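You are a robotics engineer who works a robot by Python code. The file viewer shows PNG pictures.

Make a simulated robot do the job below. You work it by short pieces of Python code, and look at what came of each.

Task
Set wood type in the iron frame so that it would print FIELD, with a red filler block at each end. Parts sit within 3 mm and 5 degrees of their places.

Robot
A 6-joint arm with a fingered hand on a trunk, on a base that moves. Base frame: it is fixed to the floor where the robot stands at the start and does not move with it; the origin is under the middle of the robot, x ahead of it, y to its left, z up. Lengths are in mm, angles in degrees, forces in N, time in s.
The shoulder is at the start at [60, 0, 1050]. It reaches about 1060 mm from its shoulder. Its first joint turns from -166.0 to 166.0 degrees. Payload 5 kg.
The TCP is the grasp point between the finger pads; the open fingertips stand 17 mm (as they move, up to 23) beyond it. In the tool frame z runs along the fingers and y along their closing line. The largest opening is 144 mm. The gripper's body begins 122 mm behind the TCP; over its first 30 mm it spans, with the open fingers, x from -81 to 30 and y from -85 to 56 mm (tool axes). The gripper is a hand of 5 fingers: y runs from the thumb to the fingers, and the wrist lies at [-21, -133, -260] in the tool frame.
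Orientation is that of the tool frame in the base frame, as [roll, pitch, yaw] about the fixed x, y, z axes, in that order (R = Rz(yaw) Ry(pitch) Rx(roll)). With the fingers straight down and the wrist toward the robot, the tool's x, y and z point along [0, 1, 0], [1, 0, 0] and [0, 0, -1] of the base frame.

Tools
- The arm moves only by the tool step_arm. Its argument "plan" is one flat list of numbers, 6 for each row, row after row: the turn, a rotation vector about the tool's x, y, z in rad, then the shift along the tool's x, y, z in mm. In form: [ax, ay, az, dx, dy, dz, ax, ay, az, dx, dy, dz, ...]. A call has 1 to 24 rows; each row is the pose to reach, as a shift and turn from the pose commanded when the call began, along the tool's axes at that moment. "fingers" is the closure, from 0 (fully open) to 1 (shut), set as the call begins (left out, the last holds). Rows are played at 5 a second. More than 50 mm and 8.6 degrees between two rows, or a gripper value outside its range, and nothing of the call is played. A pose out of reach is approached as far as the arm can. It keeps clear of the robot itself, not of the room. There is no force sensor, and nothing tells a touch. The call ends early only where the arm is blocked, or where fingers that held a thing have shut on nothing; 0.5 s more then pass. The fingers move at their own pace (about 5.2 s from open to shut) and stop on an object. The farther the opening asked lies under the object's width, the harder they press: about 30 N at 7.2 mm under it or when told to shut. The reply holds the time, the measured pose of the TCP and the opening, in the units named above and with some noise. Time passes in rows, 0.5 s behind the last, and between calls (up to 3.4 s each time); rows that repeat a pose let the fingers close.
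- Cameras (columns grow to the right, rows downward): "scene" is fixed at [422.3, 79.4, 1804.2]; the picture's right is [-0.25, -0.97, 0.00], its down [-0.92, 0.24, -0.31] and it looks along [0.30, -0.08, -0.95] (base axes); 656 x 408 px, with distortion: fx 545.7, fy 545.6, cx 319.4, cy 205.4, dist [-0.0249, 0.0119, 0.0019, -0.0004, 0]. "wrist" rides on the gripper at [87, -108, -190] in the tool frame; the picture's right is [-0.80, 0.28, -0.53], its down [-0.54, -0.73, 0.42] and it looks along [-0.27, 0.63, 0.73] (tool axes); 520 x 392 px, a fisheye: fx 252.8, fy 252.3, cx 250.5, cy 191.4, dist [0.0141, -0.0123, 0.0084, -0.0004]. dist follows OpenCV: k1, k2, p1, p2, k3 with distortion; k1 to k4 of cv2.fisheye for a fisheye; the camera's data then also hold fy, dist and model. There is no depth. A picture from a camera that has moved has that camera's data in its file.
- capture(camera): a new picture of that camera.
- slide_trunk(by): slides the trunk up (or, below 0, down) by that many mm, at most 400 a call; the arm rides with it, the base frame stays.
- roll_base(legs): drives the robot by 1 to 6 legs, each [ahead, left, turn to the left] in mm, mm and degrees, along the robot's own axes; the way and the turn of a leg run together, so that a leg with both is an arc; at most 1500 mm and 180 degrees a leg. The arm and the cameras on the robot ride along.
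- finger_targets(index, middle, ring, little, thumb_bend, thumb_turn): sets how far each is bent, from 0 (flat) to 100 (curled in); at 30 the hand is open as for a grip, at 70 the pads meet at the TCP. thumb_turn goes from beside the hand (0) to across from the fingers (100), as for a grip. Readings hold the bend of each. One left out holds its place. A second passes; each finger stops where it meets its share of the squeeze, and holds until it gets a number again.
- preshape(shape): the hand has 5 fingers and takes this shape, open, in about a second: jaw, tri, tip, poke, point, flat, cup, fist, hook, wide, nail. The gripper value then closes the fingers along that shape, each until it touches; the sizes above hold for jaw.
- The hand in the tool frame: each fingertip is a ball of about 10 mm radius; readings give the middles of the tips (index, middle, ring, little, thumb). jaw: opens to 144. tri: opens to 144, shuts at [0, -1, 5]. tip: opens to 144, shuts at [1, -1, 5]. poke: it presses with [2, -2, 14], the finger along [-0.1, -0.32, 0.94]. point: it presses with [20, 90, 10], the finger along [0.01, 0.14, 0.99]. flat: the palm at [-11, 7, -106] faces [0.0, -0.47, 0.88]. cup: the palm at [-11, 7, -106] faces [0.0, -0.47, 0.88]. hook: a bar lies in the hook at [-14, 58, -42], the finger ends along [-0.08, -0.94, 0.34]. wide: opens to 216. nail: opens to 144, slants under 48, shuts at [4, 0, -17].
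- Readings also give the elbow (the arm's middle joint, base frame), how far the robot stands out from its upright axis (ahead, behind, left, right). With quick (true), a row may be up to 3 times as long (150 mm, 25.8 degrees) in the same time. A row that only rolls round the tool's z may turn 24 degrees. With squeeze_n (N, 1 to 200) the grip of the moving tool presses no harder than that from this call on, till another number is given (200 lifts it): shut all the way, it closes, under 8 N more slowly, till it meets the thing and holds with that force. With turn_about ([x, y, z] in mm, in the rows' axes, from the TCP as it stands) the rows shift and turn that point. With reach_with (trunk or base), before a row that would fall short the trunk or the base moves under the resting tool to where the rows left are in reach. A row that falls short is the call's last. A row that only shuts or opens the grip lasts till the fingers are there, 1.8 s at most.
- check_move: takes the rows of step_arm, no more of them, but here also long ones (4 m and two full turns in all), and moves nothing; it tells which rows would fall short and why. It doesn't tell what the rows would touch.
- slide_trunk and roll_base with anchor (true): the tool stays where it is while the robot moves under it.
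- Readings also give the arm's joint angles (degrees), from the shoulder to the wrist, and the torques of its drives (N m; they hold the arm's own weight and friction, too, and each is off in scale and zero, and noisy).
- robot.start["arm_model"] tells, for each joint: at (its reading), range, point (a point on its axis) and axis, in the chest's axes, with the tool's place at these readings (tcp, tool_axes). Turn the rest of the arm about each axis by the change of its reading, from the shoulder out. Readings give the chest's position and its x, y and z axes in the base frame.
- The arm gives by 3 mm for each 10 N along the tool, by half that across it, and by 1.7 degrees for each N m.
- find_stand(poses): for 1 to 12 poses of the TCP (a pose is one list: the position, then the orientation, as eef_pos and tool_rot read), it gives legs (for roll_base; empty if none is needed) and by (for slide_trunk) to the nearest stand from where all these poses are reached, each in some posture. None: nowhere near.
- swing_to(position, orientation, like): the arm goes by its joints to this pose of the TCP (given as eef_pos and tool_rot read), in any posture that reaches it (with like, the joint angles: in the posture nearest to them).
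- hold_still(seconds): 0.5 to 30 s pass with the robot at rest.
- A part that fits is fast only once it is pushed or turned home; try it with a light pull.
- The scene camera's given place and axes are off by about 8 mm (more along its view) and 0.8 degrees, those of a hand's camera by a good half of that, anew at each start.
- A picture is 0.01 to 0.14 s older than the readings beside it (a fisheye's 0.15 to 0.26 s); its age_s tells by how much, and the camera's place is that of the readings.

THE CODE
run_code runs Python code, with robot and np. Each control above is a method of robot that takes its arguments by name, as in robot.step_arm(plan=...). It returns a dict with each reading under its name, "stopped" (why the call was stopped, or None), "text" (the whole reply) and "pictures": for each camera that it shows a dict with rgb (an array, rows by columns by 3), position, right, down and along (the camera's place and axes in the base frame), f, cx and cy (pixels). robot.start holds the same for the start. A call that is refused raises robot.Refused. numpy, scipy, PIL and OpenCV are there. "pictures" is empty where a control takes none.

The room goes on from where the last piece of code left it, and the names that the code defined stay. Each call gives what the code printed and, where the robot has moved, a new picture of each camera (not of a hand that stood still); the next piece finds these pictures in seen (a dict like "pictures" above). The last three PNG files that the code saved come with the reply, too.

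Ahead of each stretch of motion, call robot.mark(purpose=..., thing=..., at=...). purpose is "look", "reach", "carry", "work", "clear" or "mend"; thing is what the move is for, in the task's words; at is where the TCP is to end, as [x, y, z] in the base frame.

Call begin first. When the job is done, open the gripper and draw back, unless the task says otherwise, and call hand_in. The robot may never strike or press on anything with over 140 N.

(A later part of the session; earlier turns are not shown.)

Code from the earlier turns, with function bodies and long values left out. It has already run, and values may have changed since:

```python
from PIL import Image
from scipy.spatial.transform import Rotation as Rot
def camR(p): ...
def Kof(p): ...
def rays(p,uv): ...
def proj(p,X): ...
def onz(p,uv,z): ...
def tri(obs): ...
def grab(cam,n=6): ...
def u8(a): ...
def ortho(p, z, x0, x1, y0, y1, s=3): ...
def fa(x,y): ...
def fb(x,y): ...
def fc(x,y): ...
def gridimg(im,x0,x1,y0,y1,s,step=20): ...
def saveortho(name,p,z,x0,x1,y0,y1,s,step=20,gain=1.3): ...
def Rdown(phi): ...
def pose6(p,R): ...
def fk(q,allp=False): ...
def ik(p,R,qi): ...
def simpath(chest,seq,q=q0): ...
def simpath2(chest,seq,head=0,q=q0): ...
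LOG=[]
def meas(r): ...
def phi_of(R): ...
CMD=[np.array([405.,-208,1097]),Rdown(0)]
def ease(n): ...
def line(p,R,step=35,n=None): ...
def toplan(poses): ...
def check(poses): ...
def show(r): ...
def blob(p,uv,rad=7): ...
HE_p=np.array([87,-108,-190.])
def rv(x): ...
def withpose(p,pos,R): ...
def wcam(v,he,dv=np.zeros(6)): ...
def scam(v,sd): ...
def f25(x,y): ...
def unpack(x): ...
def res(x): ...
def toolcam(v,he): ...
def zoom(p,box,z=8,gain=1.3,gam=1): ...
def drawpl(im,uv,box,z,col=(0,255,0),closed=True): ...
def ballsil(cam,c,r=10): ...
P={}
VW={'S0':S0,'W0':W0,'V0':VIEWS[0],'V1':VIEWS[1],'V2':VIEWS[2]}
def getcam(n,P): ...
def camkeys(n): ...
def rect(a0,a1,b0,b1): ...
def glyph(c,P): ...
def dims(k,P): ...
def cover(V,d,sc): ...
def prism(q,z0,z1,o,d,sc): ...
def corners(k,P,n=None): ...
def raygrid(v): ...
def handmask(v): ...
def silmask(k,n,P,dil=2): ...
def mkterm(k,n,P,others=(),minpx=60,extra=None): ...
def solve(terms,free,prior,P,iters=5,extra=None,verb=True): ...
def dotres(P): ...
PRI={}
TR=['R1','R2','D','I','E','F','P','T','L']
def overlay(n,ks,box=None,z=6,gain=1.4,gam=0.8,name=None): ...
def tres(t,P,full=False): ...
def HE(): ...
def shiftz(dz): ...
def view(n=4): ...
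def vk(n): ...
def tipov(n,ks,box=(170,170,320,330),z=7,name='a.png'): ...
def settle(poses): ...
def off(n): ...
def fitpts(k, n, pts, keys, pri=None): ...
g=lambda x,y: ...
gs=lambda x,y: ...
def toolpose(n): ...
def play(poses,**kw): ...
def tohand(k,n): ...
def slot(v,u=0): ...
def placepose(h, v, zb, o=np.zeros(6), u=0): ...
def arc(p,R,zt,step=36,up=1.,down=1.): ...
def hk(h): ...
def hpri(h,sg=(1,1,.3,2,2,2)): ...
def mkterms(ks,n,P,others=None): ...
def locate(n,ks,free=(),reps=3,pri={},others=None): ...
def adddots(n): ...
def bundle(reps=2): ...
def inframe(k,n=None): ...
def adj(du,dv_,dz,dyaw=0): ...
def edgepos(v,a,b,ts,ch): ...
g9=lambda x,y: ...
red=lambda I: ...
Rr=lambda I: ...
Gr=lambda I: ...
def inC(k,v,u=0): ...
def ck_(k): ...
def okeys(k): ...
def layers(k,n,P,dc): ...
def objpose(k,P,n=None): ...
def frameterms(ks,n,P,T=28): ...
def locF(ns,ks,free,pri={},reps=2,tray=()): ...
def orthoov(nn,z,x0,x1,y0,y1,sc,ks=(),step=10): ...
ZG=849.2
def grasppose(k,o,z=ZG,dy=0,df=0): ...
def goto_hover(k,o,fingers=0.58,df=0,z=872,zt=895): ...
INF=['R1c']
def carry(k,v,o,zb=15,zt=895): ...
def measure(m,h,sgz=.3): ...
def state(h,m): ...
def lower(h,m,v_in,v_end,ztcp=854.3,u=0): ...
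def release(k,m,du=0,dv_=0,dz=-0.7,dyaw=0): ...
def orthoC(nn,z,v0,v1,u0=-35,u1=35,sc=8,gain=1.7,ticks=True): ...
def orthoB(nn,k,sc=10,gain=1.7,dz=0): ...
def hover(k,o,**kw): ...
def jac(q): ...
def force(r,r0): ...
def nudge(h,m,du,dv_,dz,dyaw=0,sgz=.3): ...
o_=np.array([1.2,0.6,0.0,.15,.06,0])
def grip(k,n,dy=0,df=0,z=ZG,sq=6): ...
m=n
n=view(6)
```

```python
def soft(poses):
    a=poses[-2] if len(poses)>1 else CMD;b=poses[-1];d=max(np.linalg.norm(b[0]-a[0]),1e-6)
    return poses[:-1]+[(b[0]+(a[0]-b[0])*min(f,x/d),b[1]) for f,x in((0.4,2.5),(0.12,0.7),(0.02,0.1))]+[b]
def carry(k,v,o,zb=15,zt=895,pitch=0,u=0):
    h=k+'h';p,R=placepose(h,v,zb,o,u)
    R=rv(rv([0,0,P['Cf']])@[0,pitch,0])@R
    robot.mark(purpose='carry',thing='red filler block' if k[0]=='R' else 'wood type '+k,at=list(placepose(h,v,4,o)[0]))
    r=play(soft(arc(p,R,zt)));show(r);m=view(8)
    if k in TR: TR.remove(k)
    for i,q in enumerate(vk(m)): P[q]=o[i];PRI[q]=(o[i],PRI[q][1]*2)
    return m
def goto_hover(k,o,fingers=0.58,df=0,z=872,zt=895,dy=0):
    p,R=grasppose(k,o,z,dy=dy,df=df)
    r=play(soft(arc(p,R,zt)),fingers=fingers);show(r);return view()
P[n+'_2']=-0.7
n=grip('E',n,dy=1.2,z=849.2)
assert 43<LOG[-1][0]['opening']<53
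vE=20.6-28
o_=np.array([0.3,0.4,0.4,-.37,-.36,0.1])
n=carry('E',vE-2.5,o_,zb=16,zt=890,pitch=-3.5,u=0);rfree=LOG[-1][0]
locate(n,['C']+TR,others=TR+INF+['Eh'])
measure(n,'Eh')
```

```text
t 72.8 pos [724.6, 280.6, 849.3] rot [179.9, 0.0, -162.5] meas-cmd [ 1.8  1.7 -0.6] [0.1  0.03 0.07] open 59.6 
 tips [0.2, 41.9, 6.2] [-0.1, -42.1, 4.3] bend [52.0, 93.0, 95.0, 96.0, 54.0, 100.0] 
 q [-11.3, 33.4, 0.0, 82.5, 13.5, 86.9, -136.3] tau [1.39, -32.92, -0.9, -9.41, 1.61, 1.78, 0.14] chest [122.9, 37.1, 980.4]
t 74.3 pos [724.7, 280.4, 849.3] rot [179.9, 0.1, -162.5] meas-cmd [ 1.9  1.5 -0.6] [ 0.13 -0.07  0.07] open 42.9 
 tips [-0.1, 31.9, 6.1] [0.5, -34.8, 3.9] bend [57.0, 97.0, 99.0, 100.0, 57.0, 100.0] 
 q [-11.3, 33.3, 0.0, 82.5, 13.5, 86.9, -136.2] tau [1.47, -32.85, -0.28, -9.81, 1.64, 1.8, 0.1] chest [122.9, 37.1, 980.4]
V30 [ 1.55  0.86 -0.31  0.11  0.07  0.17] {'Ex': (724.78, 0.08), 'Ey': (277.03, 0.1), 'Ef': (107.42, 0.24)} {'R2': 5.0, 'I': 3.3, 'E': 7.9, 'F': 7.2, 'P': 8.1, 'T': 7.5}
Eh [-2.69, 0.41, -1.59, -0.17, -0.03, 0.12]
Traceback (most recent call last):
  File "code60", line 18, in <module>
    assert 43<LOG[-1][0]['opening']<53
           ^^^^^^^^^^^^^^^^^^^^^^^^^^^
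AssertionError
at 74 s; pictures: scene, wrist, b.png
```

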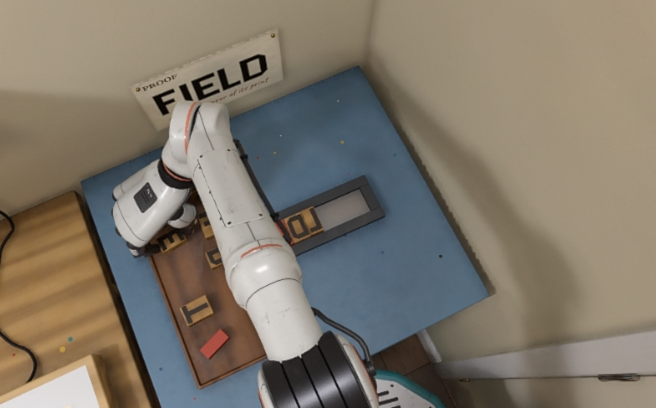

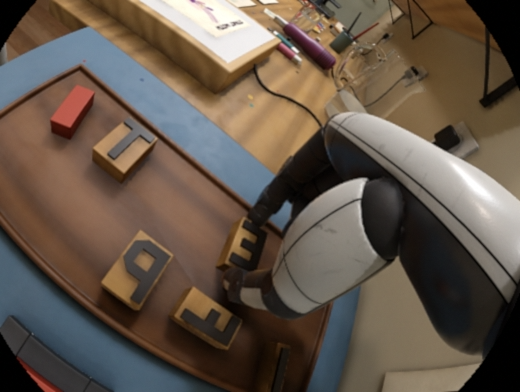

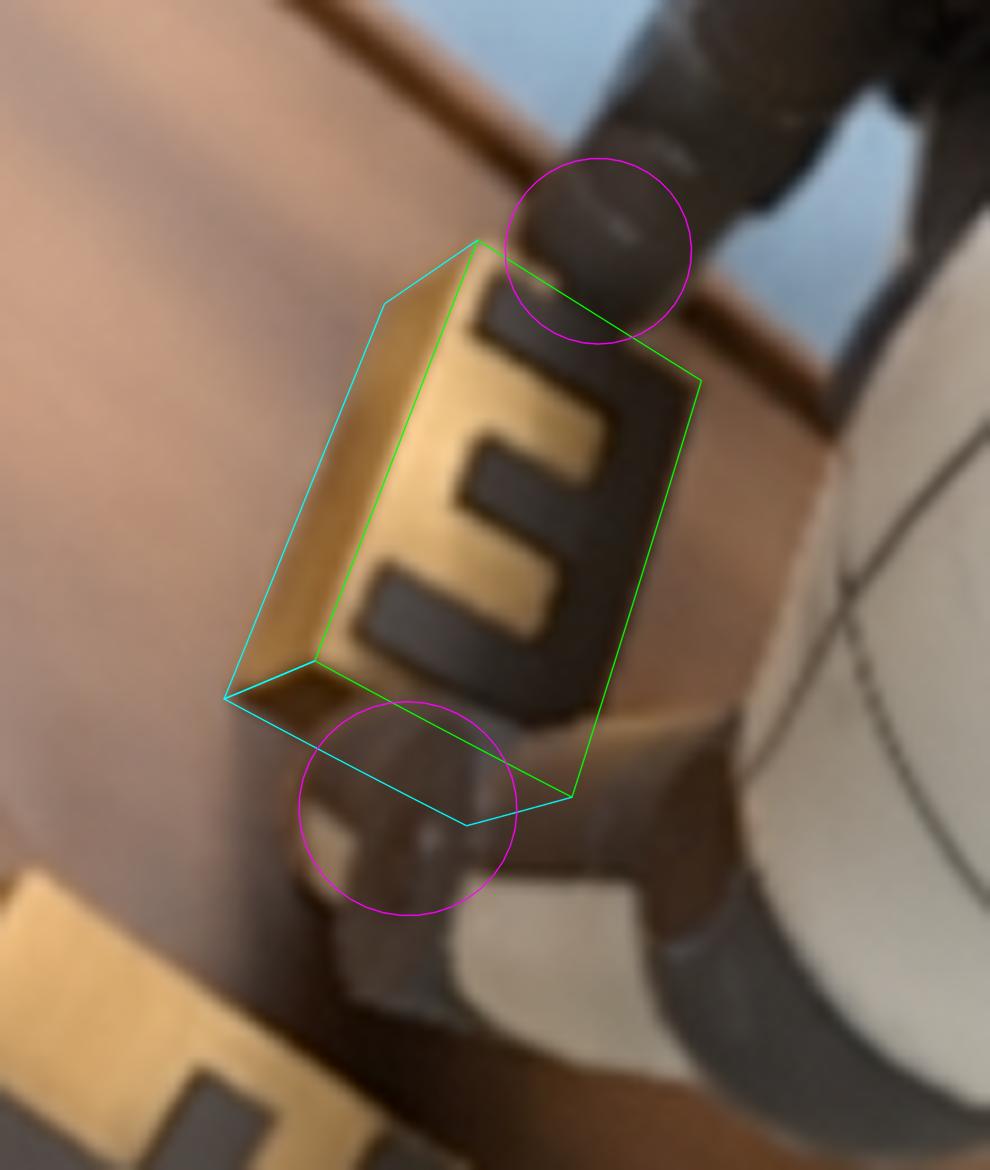

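```python
vE=20.6-28
o_=np.array([0.3,0.4,0.4,-.37,-.36,0.1])
n=carry('E',vE-2.5,o_,zb=16,zt=890,pitch=-3.5,u=0);rfree=LOG[-1][0]
locate(n,['C']+TR,others=TR+INF+['Eh'])
measure(n,'Eh')
```

```text
t 78.9 pos [701.6, -9.0, 864.6] rot [176.8, -0.1, 99.9] meas-cmd [-0.2  1.5 -0.1] [ 0.05  0.31 -0.04] open 45.5 
 tips [-0.6, 31.2, 6.0] [0.5, -34.8, 3.9] bend [58.0, 100.0, 100.0, 100.0, 57.0, 100.0] 
 q [14.1, 0.0, 0.0, 127.3, 40.4, 24.6, -69.4] tau [1.51, -19.95, -0.79, -10.46, 0.69, -0.75, 0.19] chest [120.2, 37.3, 980.7]
V31 [-1.19  0.31  0.65 -0.25 -0.01  0.03] {} {'C': 2.2, 'I': 7.1, 'F': 6.9, 'P': 8.6}
[('V31', array([-1.16,  0.14,  0.61, -0.15,  0.03,  0.06]))] {'Ehx': (-2.73, 0.17), 'Ehy': (0.06, 0.13), 'Ehz': (-1.61, 0.28), 'Ehf': (0.09, 0.22), 'Ehp': (-0.3, 0.39), 'Ehq': (-0.73, 0.4), 'Lcx': (694.39, 0.08), 'Lcy': (19.8, 0.08), 'Lcf': (9.34, 0.22)} rms 3.6 7.4
R1c top [-0.17 78.75 19.  ] bottom [-0.17 78.75  0.  ] rpy [0.   0.   0.02]
Dc top [-0.53 50.47 19.9 ] bottom [-0.53 50.47  0.  ] rpy [0.   0.   0.05]
Lc top [ 0.2  20.49 19.9 ] bottom [ 0.2  20.49  0.  ] rpy [ 0.    0.   -0.53]
Eh top [ -1.43 -10.24  35.95] bottom [  0.02 -10.39  16.1 ] rpy [-0.46 -4.17  0.23]
at 79 s; pictures: scene, wrist, a.png
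```

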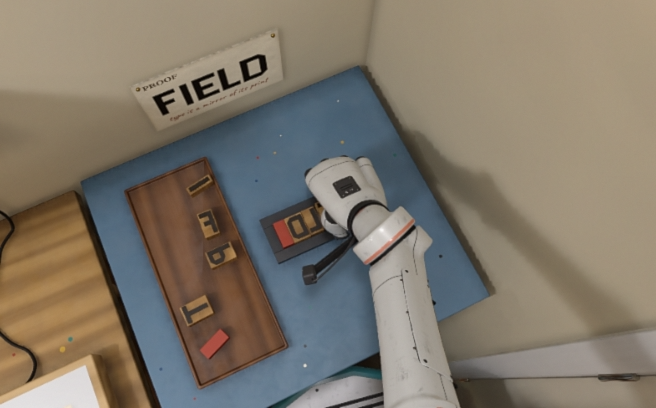

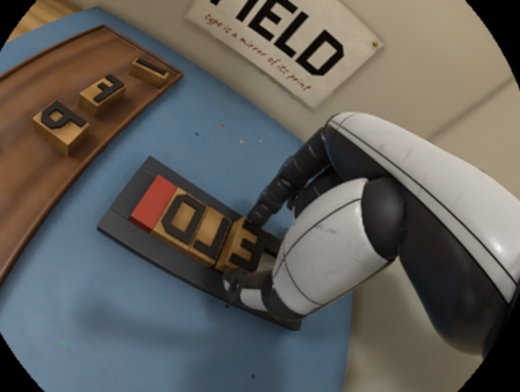

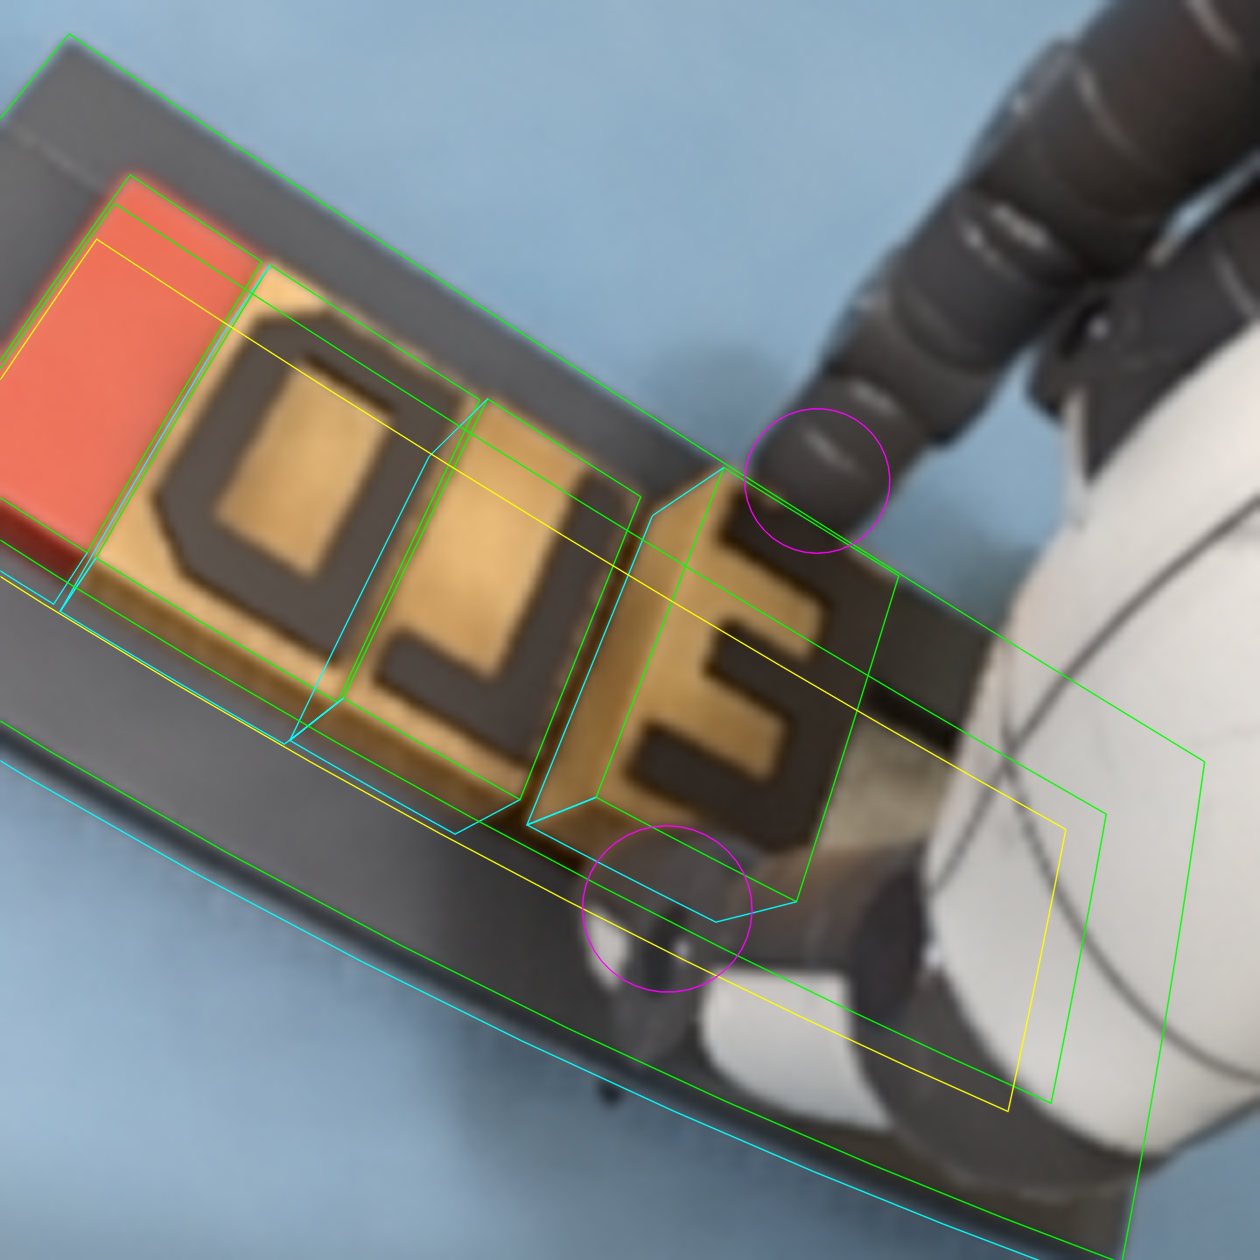

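```python
def blockto(h,m,u,v,z,pitch,roll=None):
    A=rv([0,0,P['Cf']]);c0=np.array([P['Cx'],P['Cy'],P['Cb']]);b=corners(h,P,m)[4:].mean(0);B=objpose(h,P,m)[1]
    if roll is None: roll=Rot.from_matrix(A.T@B).as_euler('xyz',degrees=True)[0]
    dR=A@Rot.from_euler('xyz',[roll,pitch,0],degrees=True).as_matrix()@B.T;p,R=VW[m]['cmd']
    return c0+A@[u,v,z]+dR@(p-b),dR@R
def toein(h,m,v_end,gap=1.6,ztcp=854.0,u0=-0.1,dp=3.5):
    A=rv([0,0,P['Cf']]);p0=Rot.from_matrix(A.T@objpose(h,P,m)[1]).as_euler('xyz',degrees=True)[1];v=v_end-gap
    zb=ztcp+P[h+'z']-dims(h,P)[2]-P['Cb']
    way=[(u0+.9,v,12.8,p0),(u0+.9,v,10.3,p0),(u0-.5,v,9.6,p0),(u0-.7,v,8.8,p0+dp*.2),(u0-.6,v,7.2,p0+dp*.6),(u0-.2,v+gap*.3,zb+.5,p0+dp*.95),(u0,v_end-.1,zb,p0+dp),(u0,v_end+.2,zb,p0+dp)]
    r=play([blockto(h,m,*w) for w in way]);show(r);m2=view(8);print('force',force(r,rfree))
    for i,q in enumerate(vk(m2)): P[q]=off(m)[i];PRI[q]=(P[q],PRI[q][1]*2)
    measure(m2,h);return m2
n=toein('Eh',n,-7.5)
```

```text
t 80.8 pos [704.1, -5.8, 854.0] rot [179.8, -0.1, 99.5] meas-cmd [1.7 1.5 0.7] [ 0.15 -0.18 -0.21] open 44.1 
 tips [-0.6, 31.2, 6.0] [-1.2, -34.5, 3.9] bend [57.0, 100.0, 100.0, 100.0, 57.0, 100.0] 
 q [12.5, 2.2, 0.0, 125.4, 31.7, 25.0, -60.1] tau [0.52, -21.52, -0.61, -10.34, 0.63, -1.23, 0.19] chest [120.2, 37.3, 980.7]
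force [ 0.2  0.1 -0.6]
[('V32', array([-0.29, -0.37,  0.58,  0.06, -0.33, -0.04]))] {'Ehx': (-3.17, 0.18), 'Ehy': (0.09, 0.14), 'Ehz': (-1.63, 0.29), 'Ehf': (0.73, 0.26), 'Ehp': (-0.23, 0.69), 'Ehq': (-0.28, 0.39), 'Lcx': (694.38, 0.07), 'Lcy': (19.8, 0.09), 'Lcf': (9.18, 0.24)} rms 3.5 6.3
R1c top [-0.17 78.75 19.  ] bottom [-0.17 78.75  0.  ] rpy [0.   0.   0.02]
Dc top [-0.53 50.47 19.9 ] bottom [-0.53 50.47  0.  ] rpy [0.   0.   0.05]
Lc top [ 0.19 20.48 19.9 ] bottom [ 0.19 20.48  0.  ] rpy [ 0.    0.   -0.69]
Eh top [-0.03 -7.76 24.65] bottom [ 0.18 -7.84  4.75] rpy [-0.25 -0.61  0.53]
at 81 s; pictures: scene, wrist, a.png
```

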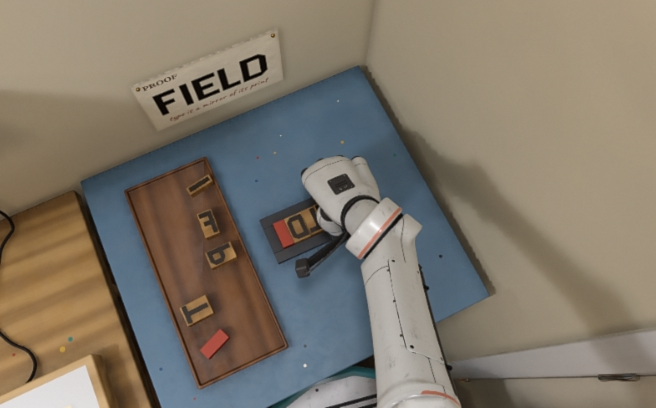

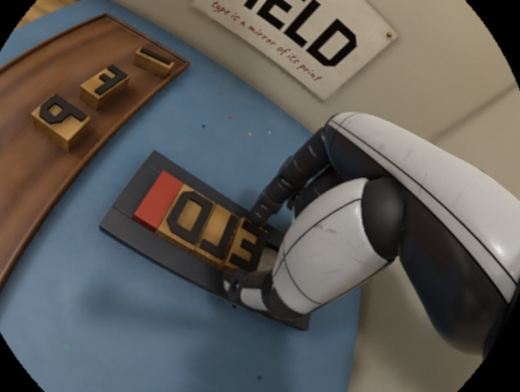

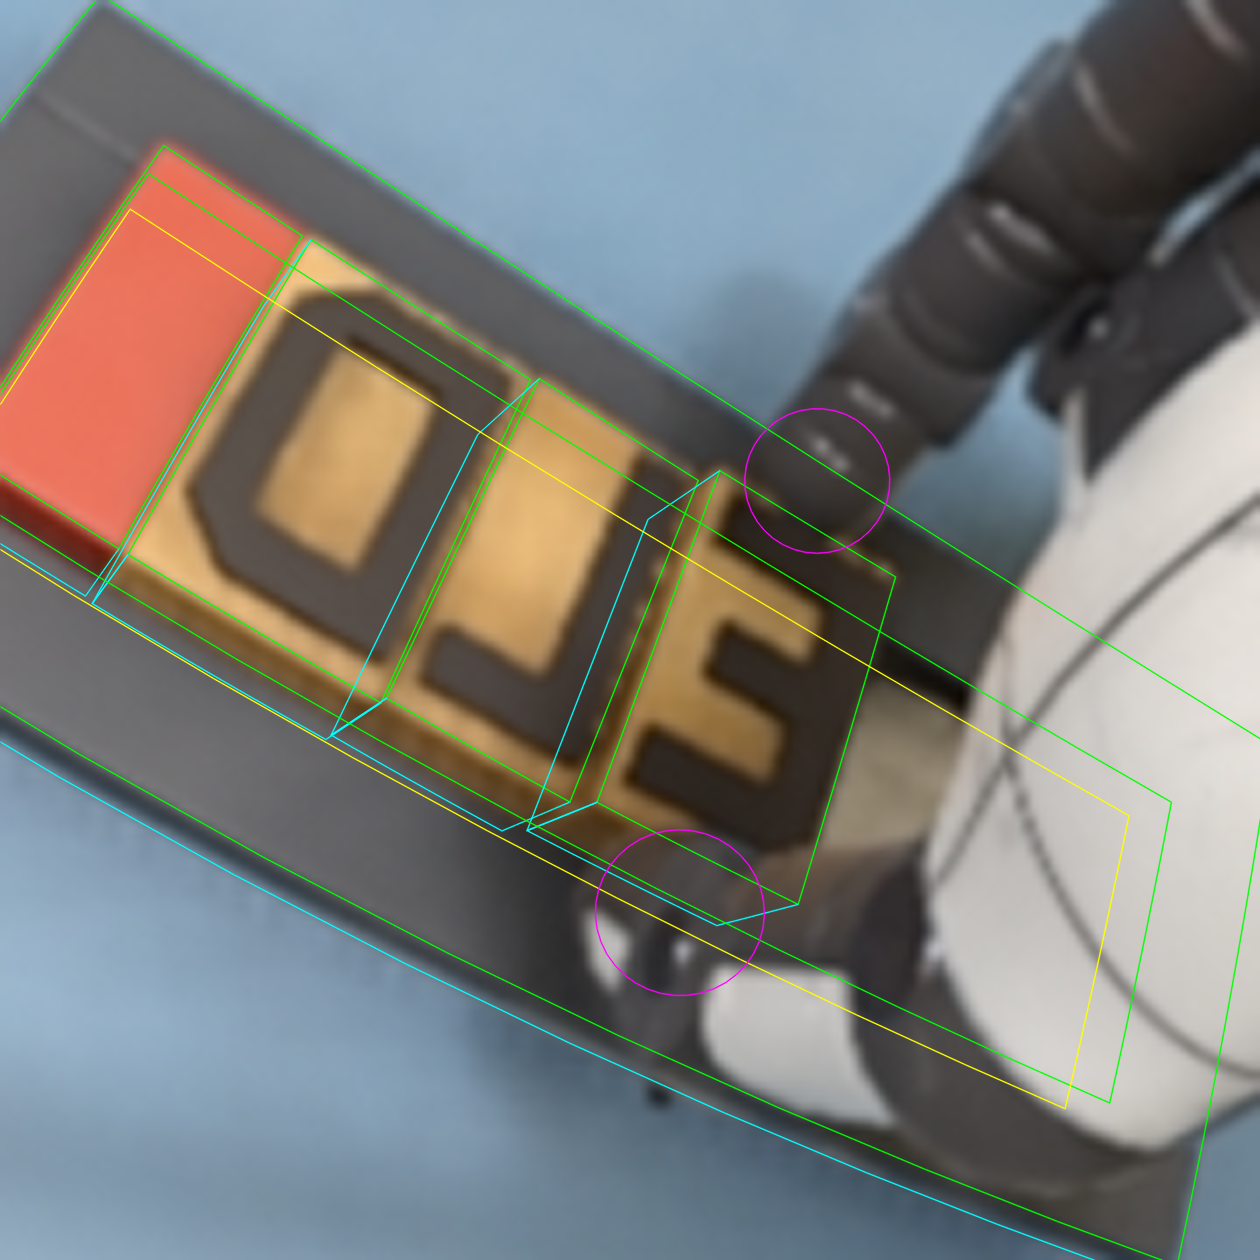

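```python
n=release('E',n,dv_=0.4,dz=-0.4,dyaw=-0.3)
Image.fromarray(orthoC(n,P['Cb']+19.7,-35,115,sc=8)).save('b.png')
```

```text
t 81.7 pos [703.1, -6.4, 852.8] rot [179.7, -0.2, 99.5] meas-cmd [ 0.7  0.5 -0.1] [ 0.26 -0.26  0.09] open 51.5 
 tips [-0.4, 35.7, 6.0] [-0.9, -38.1, 3.8] bend [55.0, 100.0, 100.0, 100.0, 55.0, 100.0] 
 q [12.5, 2.3, 0.0, 125.3, 31.9, 24.9, -60.3] tau [1.38, -20.84, -0.23, -10.53, 0.62, -1.22, 0.14] chest [120.3, 37.3, 980.7]
[('V33', array([ 0.26,  0.54,  0.55,  0.03, -0.23,  0.27]))] {'R1cx': (684.14, 0.08), 'R1cy': (77.11, 0.09), 'R1cf': (10.02, 0.15), 'Dcx': (688.65, 0.08), 'Dcy': (49.3, 0.11), 'Dcf': (10.19, 0.18), 'Lcx': (694.39, 0.09), 'Lcy': (20.09, 0.14), 'Lcf': (9.74, 0.24), 'Ecx': (699.26, 0.12), 'Ecy': (-7.03, 0.15), 'Ecf': (10.2, 0.38)} rms 3.6 8.8
R1c top [-7.00e-02  7.87e+01  1.90e+01] bottom [-7.00e-02  7.87e+01  0.00e+00] rpy [0.   0.   0.15]
Dc top [-0.4  50.53 19.9 ] bottom [-0.4  50.53  0.  ] rpy [0.   0.   0.32]
Lc top [ 0.26 20.77 19.9 ] bottom [ 0.26 20.77  0.  ] rpy [ 0.    0.   -0.13]
Ec top [ 0.41 -6.78 19.9 ] bottom [ 0.41 -6.78  0.  ] rpy [0.   0.   0.33]
at 82 s; pictures: scene, wrist, a.png, b.png
```

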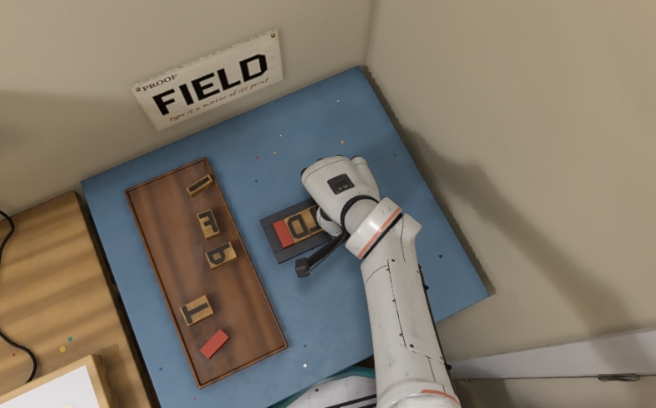

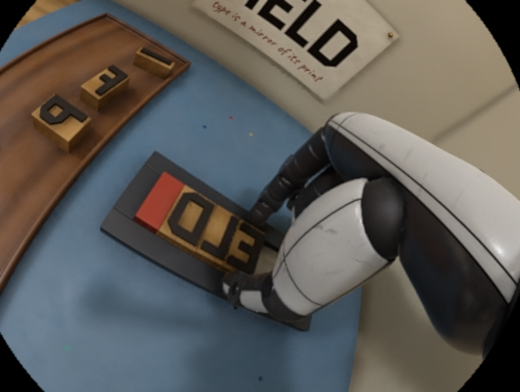

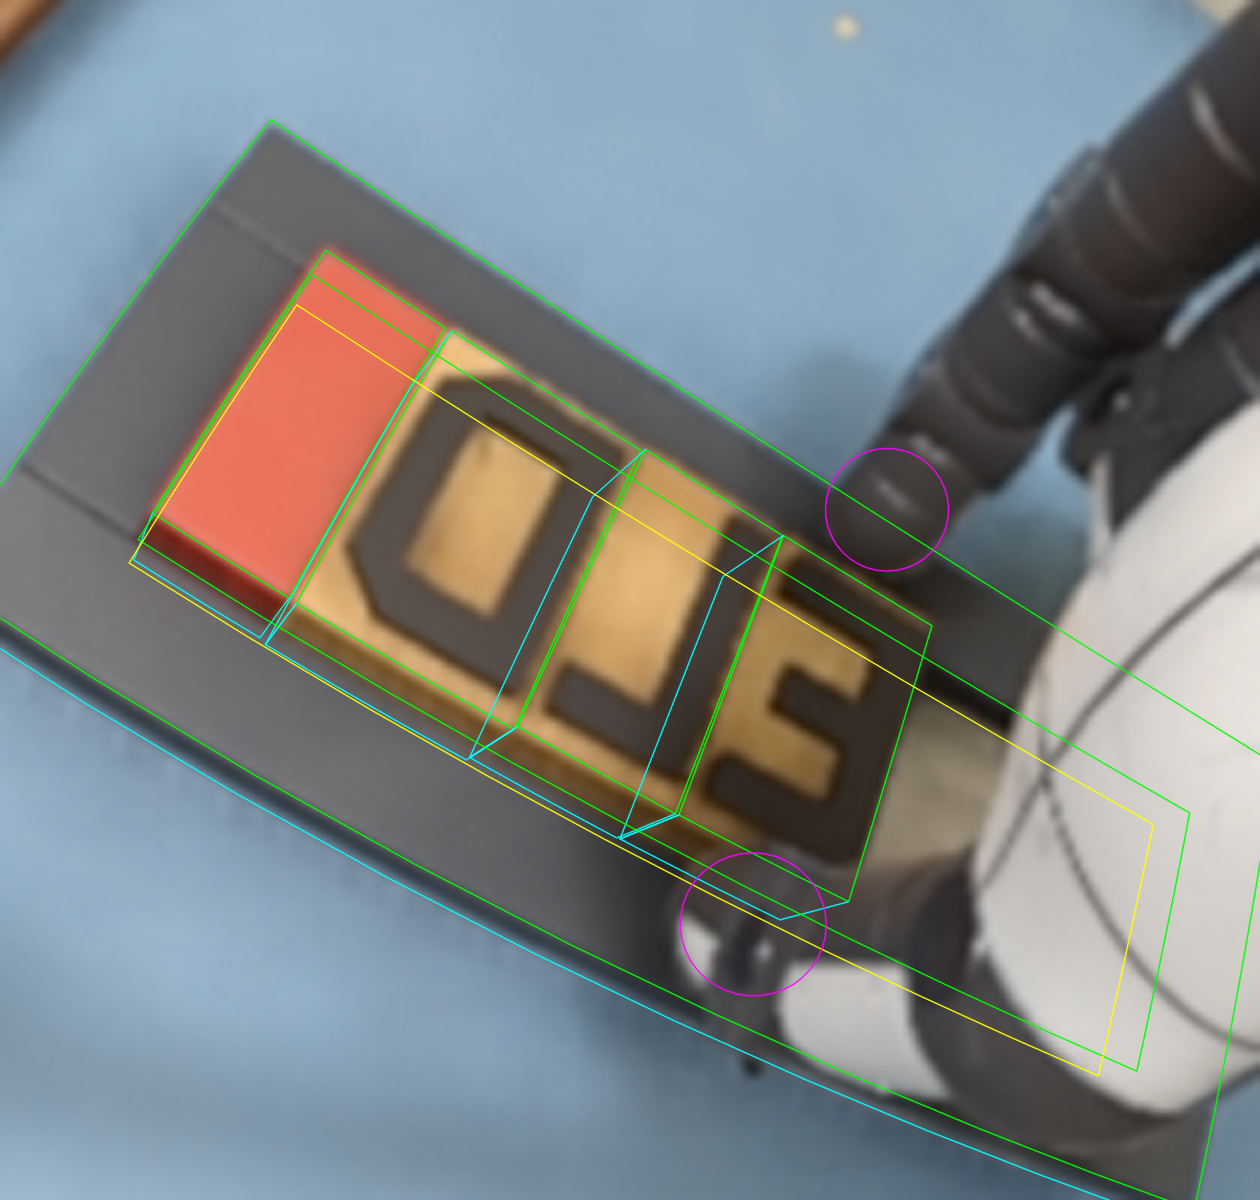

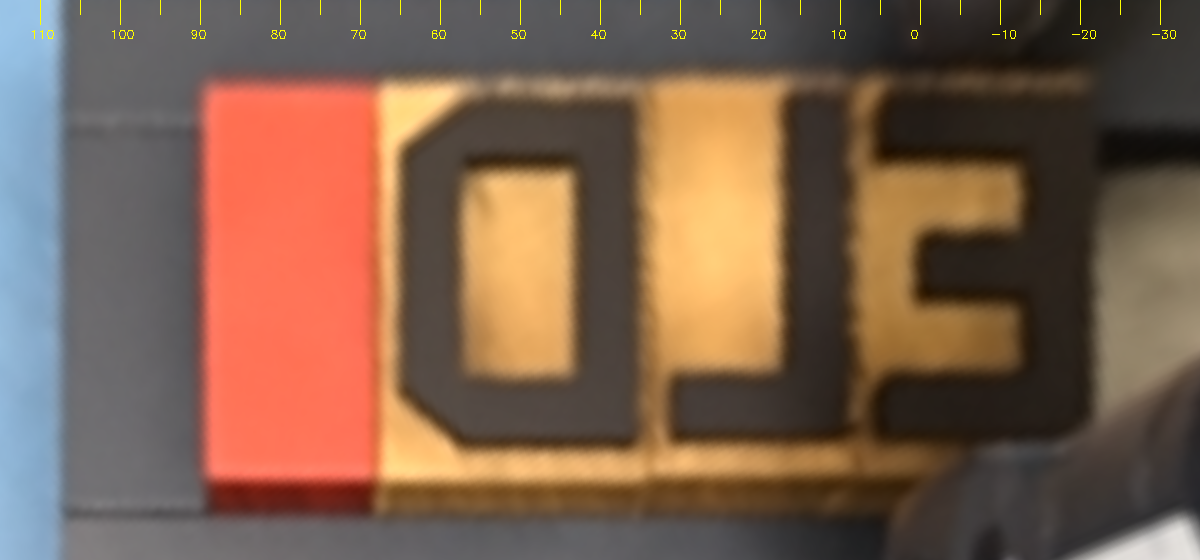

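```python
nw=np.array([0.9826,0.186,0]);ch=np.array([121.5,37.5,980.5])
for k,df in(('D',0),('E',0),('I',0),('I',-180)):
    q=np.array(LOG[-1][0]['joint angles']);p0=CMD[0];p1=np.array([P[k+'x'],P[k+'y'],849]);worst=0
    for a in np.linspace(0,1,12)[1:]:
        q,e=ik(p0+(p1-p0)*a-ch,Rdown(10+(P[k+'f']+df-10)*a),q)
    a_,B,pts=fk(q,True);pts=np.array(pts)+ch
    print(k,df,q.round(0),round(e,1),'to wall',(956.7-pts[3:]@nw).round(0),pts[4:].round(0))
r_=LOG[[i for i,l in enumerate(LOG) if abs(l[0]['time']-71.8)<.05][0]][0]
pts=np.array(fk(np.array(r_['joint angles']),True)[2])+ch
cs=getcam('S8',P);print(proj(cs,pts[3:]).round(0),(onz(cs,[(185,93),(175,95)],pts[4][2])@nw-pts[4]@nw).round(0))
```

```text
D 0 [ -12.   37.    0.   77.   24.   64. -101.] 0.0 to wall [393. 138. 119.] [[ 801.  170. 1109.]
 [ 812.  210. 1053.]]
E 0 [ -11.   34.    0.   82.   13.   87. -136.] 0.0 to wall [407. 156. 161.] [[ 785.  156. 1109.]
 [ 772.  196. 1053.]]
I 0 [  -4.   50.    0.   55.    2.  106. -145.] 0.0 to wall [340.  72.  80.] [[ 883.   90. 1109.]
 [ 868.  130. 1053.]]
I -180 [-27.  37.   0.  77. -65.  89.  83.] 0.0 to wall [405. 160. 153.] [[ 749.  325. 1109.]
 [ 764.  285. 1053.]]
[[269. 277.]
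 [198. 126.]
 [180. 157.]] [55. 58.]
at 82 s; pictures: none, as the robot has not moved
```

```python
o_=np.array([1.5,0.9,-0.2,.15,.06,0.1])
p,R=grasppose('I',o_,872);print([round(956.7-(a+B@[-21,-133,-260])@nw) for a,B in arc(p,R,895)])
n=hover('I',o_,dy=1.5)
VW['S9']=grab('scene',4)
```

```text
[401, 401, 395, 379, 360, 339, 316, 291, 264, 236, 207, 178, 148, 118, 88, 75, 75]
t 85.9 pos [815.8, 208.3, 870.9] rot [-179.8, -0.2, -159.4] meas-cmd [ 1.7  0.3 -1.3] [-0.26  0.12  0.08] open 59.1 
 tips [0.0, 39.9, 6.3] [-0.3, -42.0, 3.8] bend [53.0, 93.0, 95.0, 96.0, 53.0, 100.0] 
 q [-4.4, 48.8, 0.0, 53.8, 0.4, 108.5, -145.1] tau [1.74, -38.54, -0.62, -9.78, 1.66, 2.02, 0.15] chest [123.3, 37.7, 979.0]
V34 [-0.25  0.76 -1.9   0.02  0.2   0.21] {} {'R2': 7.6, 'I': 5.2, 'F': 7.1, 'P': 7.3, 'T': 11.4, 'C': 2.7}
V34 [-0.2   0.67 -1.61  0.02  0.15  0.2 ] {'Ix': (816.24, 0.12), 'Iy': (207.59, 0.11), 'If': (110.64, 0.19)} {'R2': 7.6, 'I': 5.2, 'F': 7.1, 'P': 7.3, 'T': 11.4, 'C': 2.7}
at 86 s; pictures: scene, wrist, a.png
```

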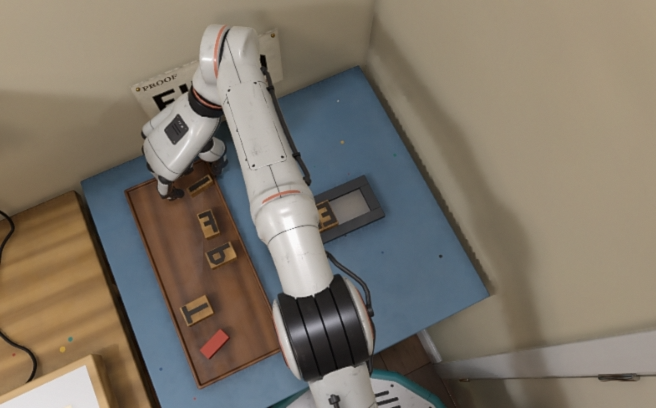

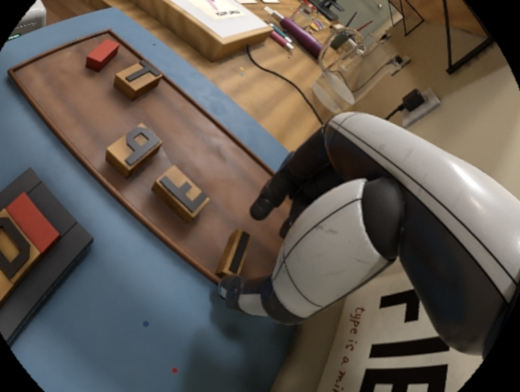

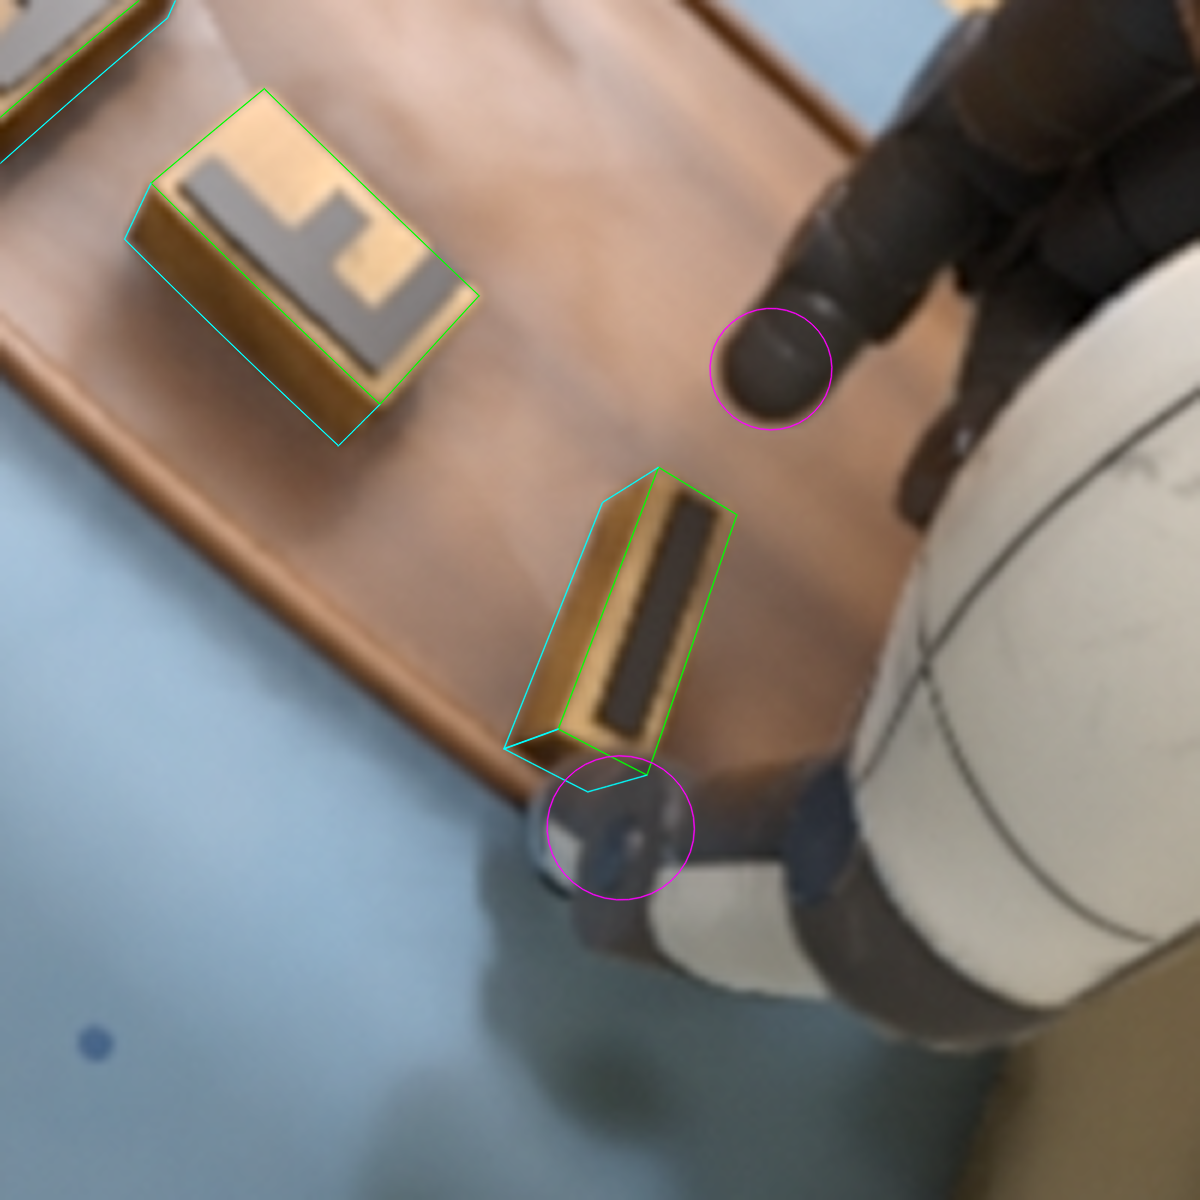

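```python
P[n+'_2']=-1.3;P[n+'_0']=0.1
n=grip('I',n,dy=1.6,z=849.1)
assert 42<LOG[-1][0]['opening']<53 and abs(P['Ihf'])<4 and abs(P['Ihy'])<3
vI=-7.0-(30+16.3)/2
o_=np.array([-0.6,0.2,0.6,-.1,-.1,0.1])
n=carry('I',vI-2.5,o_,zb=16,zt=890,pitch=-3.5,u=0);rfree=LOG[-1][0]
locate(n,['C']+TR,others=TR+INF+['Ih'])
measure(n,'Ih')
```

```text
t 87.0 pos [816.3, 209.3, 849.9] rot [-179.8, -0.2, -159.5] meas-cmd [ 0.7  0.9 -0.5] [-0.26  0.12  0.06] open 59.1 
 tips [0.0, 39.9, 6.3] [-0.3, -42.0, 3.8] bend [53.0, 93.0, 95.0, 96.0, 53.0, 100.0] 
 q [-4.4, 50.0, 0.0, 54.7, 1.5, 106.1, -145.1] tau [1.46, -37.75, -0.48, -10.53, 1.69, 2.25, 0.14] chest [123.3, 37.7, 979.0]
t 88.5 pos [815.9, 209.4, 850.0] rot [-179.8, -0.1, -159.5] meas-cmd [ 0.3  1.  -0.4] [-0.22  0.02  0.06] open 46.4 
 tips [0.6, 33.2, 6.0] [-0.3, -34.4, 3.6] bend [57.0, 98.0, 99.0, 100.0, 57.0, 100.0] 
 q [-4.4, 49.9, 0.0, 54.9, 1.6, 106.0, -145.1] tau [1.61, -38.37, -0.32, -10.34, 1.56, 2.17, 0.23] chest [123.3, 37.7, 979.0]
V35 [-0.06  0.78 -1.07  0.1   0.15  0.23] {'Ix': (815.83, 0.16), 'Iy': (207.52, 0.29), 'If': (110.76, 0.22)} {'R2': 8.5, 'I': 5.2, 'F': 6.9, 'P': 7.8, 'T': 12.4}
Ih [-1.67, 0.3, -1.34, 0.09, -0.11, 0.15]
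t 93.0 pos [705.2, -30.1, 862.8] rot [176.7, -0.1, 99.6] meas-cmd [-0.4  2.7 -1.4] [ 0.05  0.21 -0.08] open 44.8 
 tips [-0.9, 32.5, 5.9] [-0.3, -34.4, 3.6] bend [57.0, 100.0, 100.0, 100.0, 57.0, 100.0] 
 q [16.8, 1.4, 0.0, 125.8, 41.7, 26.2, -73.3] tau [1.12, -20.21, -0.43, -10.57, 0.81, -0.79, 0.16] chest [122.5, 37.1, 981.3]
V36 [-0.53  0.61  0.38 -0.28  0.02 -0.07] {} {'C': 2.1, 'F': 7.3, 'P': 8.2}
[('V36', array([-0.33,  0.43,  0.08, -0.04,  0.15,  0.04]))] {'Ihx': (-2.21, 0.58), 'Ihy': (-0.23, 0.17), 'Ihz': (-1.35, 0.3), 'Ihf': (0.63, 0.62), 'Ihp': (-1.85, 0.78), 'Ihq': (-1.31, 1.33), 'Ecx': (699.25, 0.07), 'Ecy': (-7.17, 0.09), 'Ecf': (10.27, 0.27)} rms 3.4 7.7
R1c top [-7.00e-02  7.87e+01  1.90e+01] bottom [-7.00e-02  7.87e+01  0.00e+00] rpy [0.   0.   0.15]
Dc top [-0.4  50.53 19.9 ] bottom [-0.4  50.53  0.  ] rpy [0.   0.   0.32]
Lc top [ 0.26 20.77 19.9 ] bottom [ 0.26 20.77  0.  ] rpy [ 0.    0.   -0.13]
Ec top [ 0.37 -6.92 19.9 ] bottom [ 0.37 -6.92  0.  ] rpy [0.  0.  0.4]
Ih top [ -0.16 -32.99  35.25] bottom [  1.45 -33.64  15.43] rpy [-1.91 -4.63  0.51]
at 93 s; pictures: scene, wrist, b.png, a.png
```

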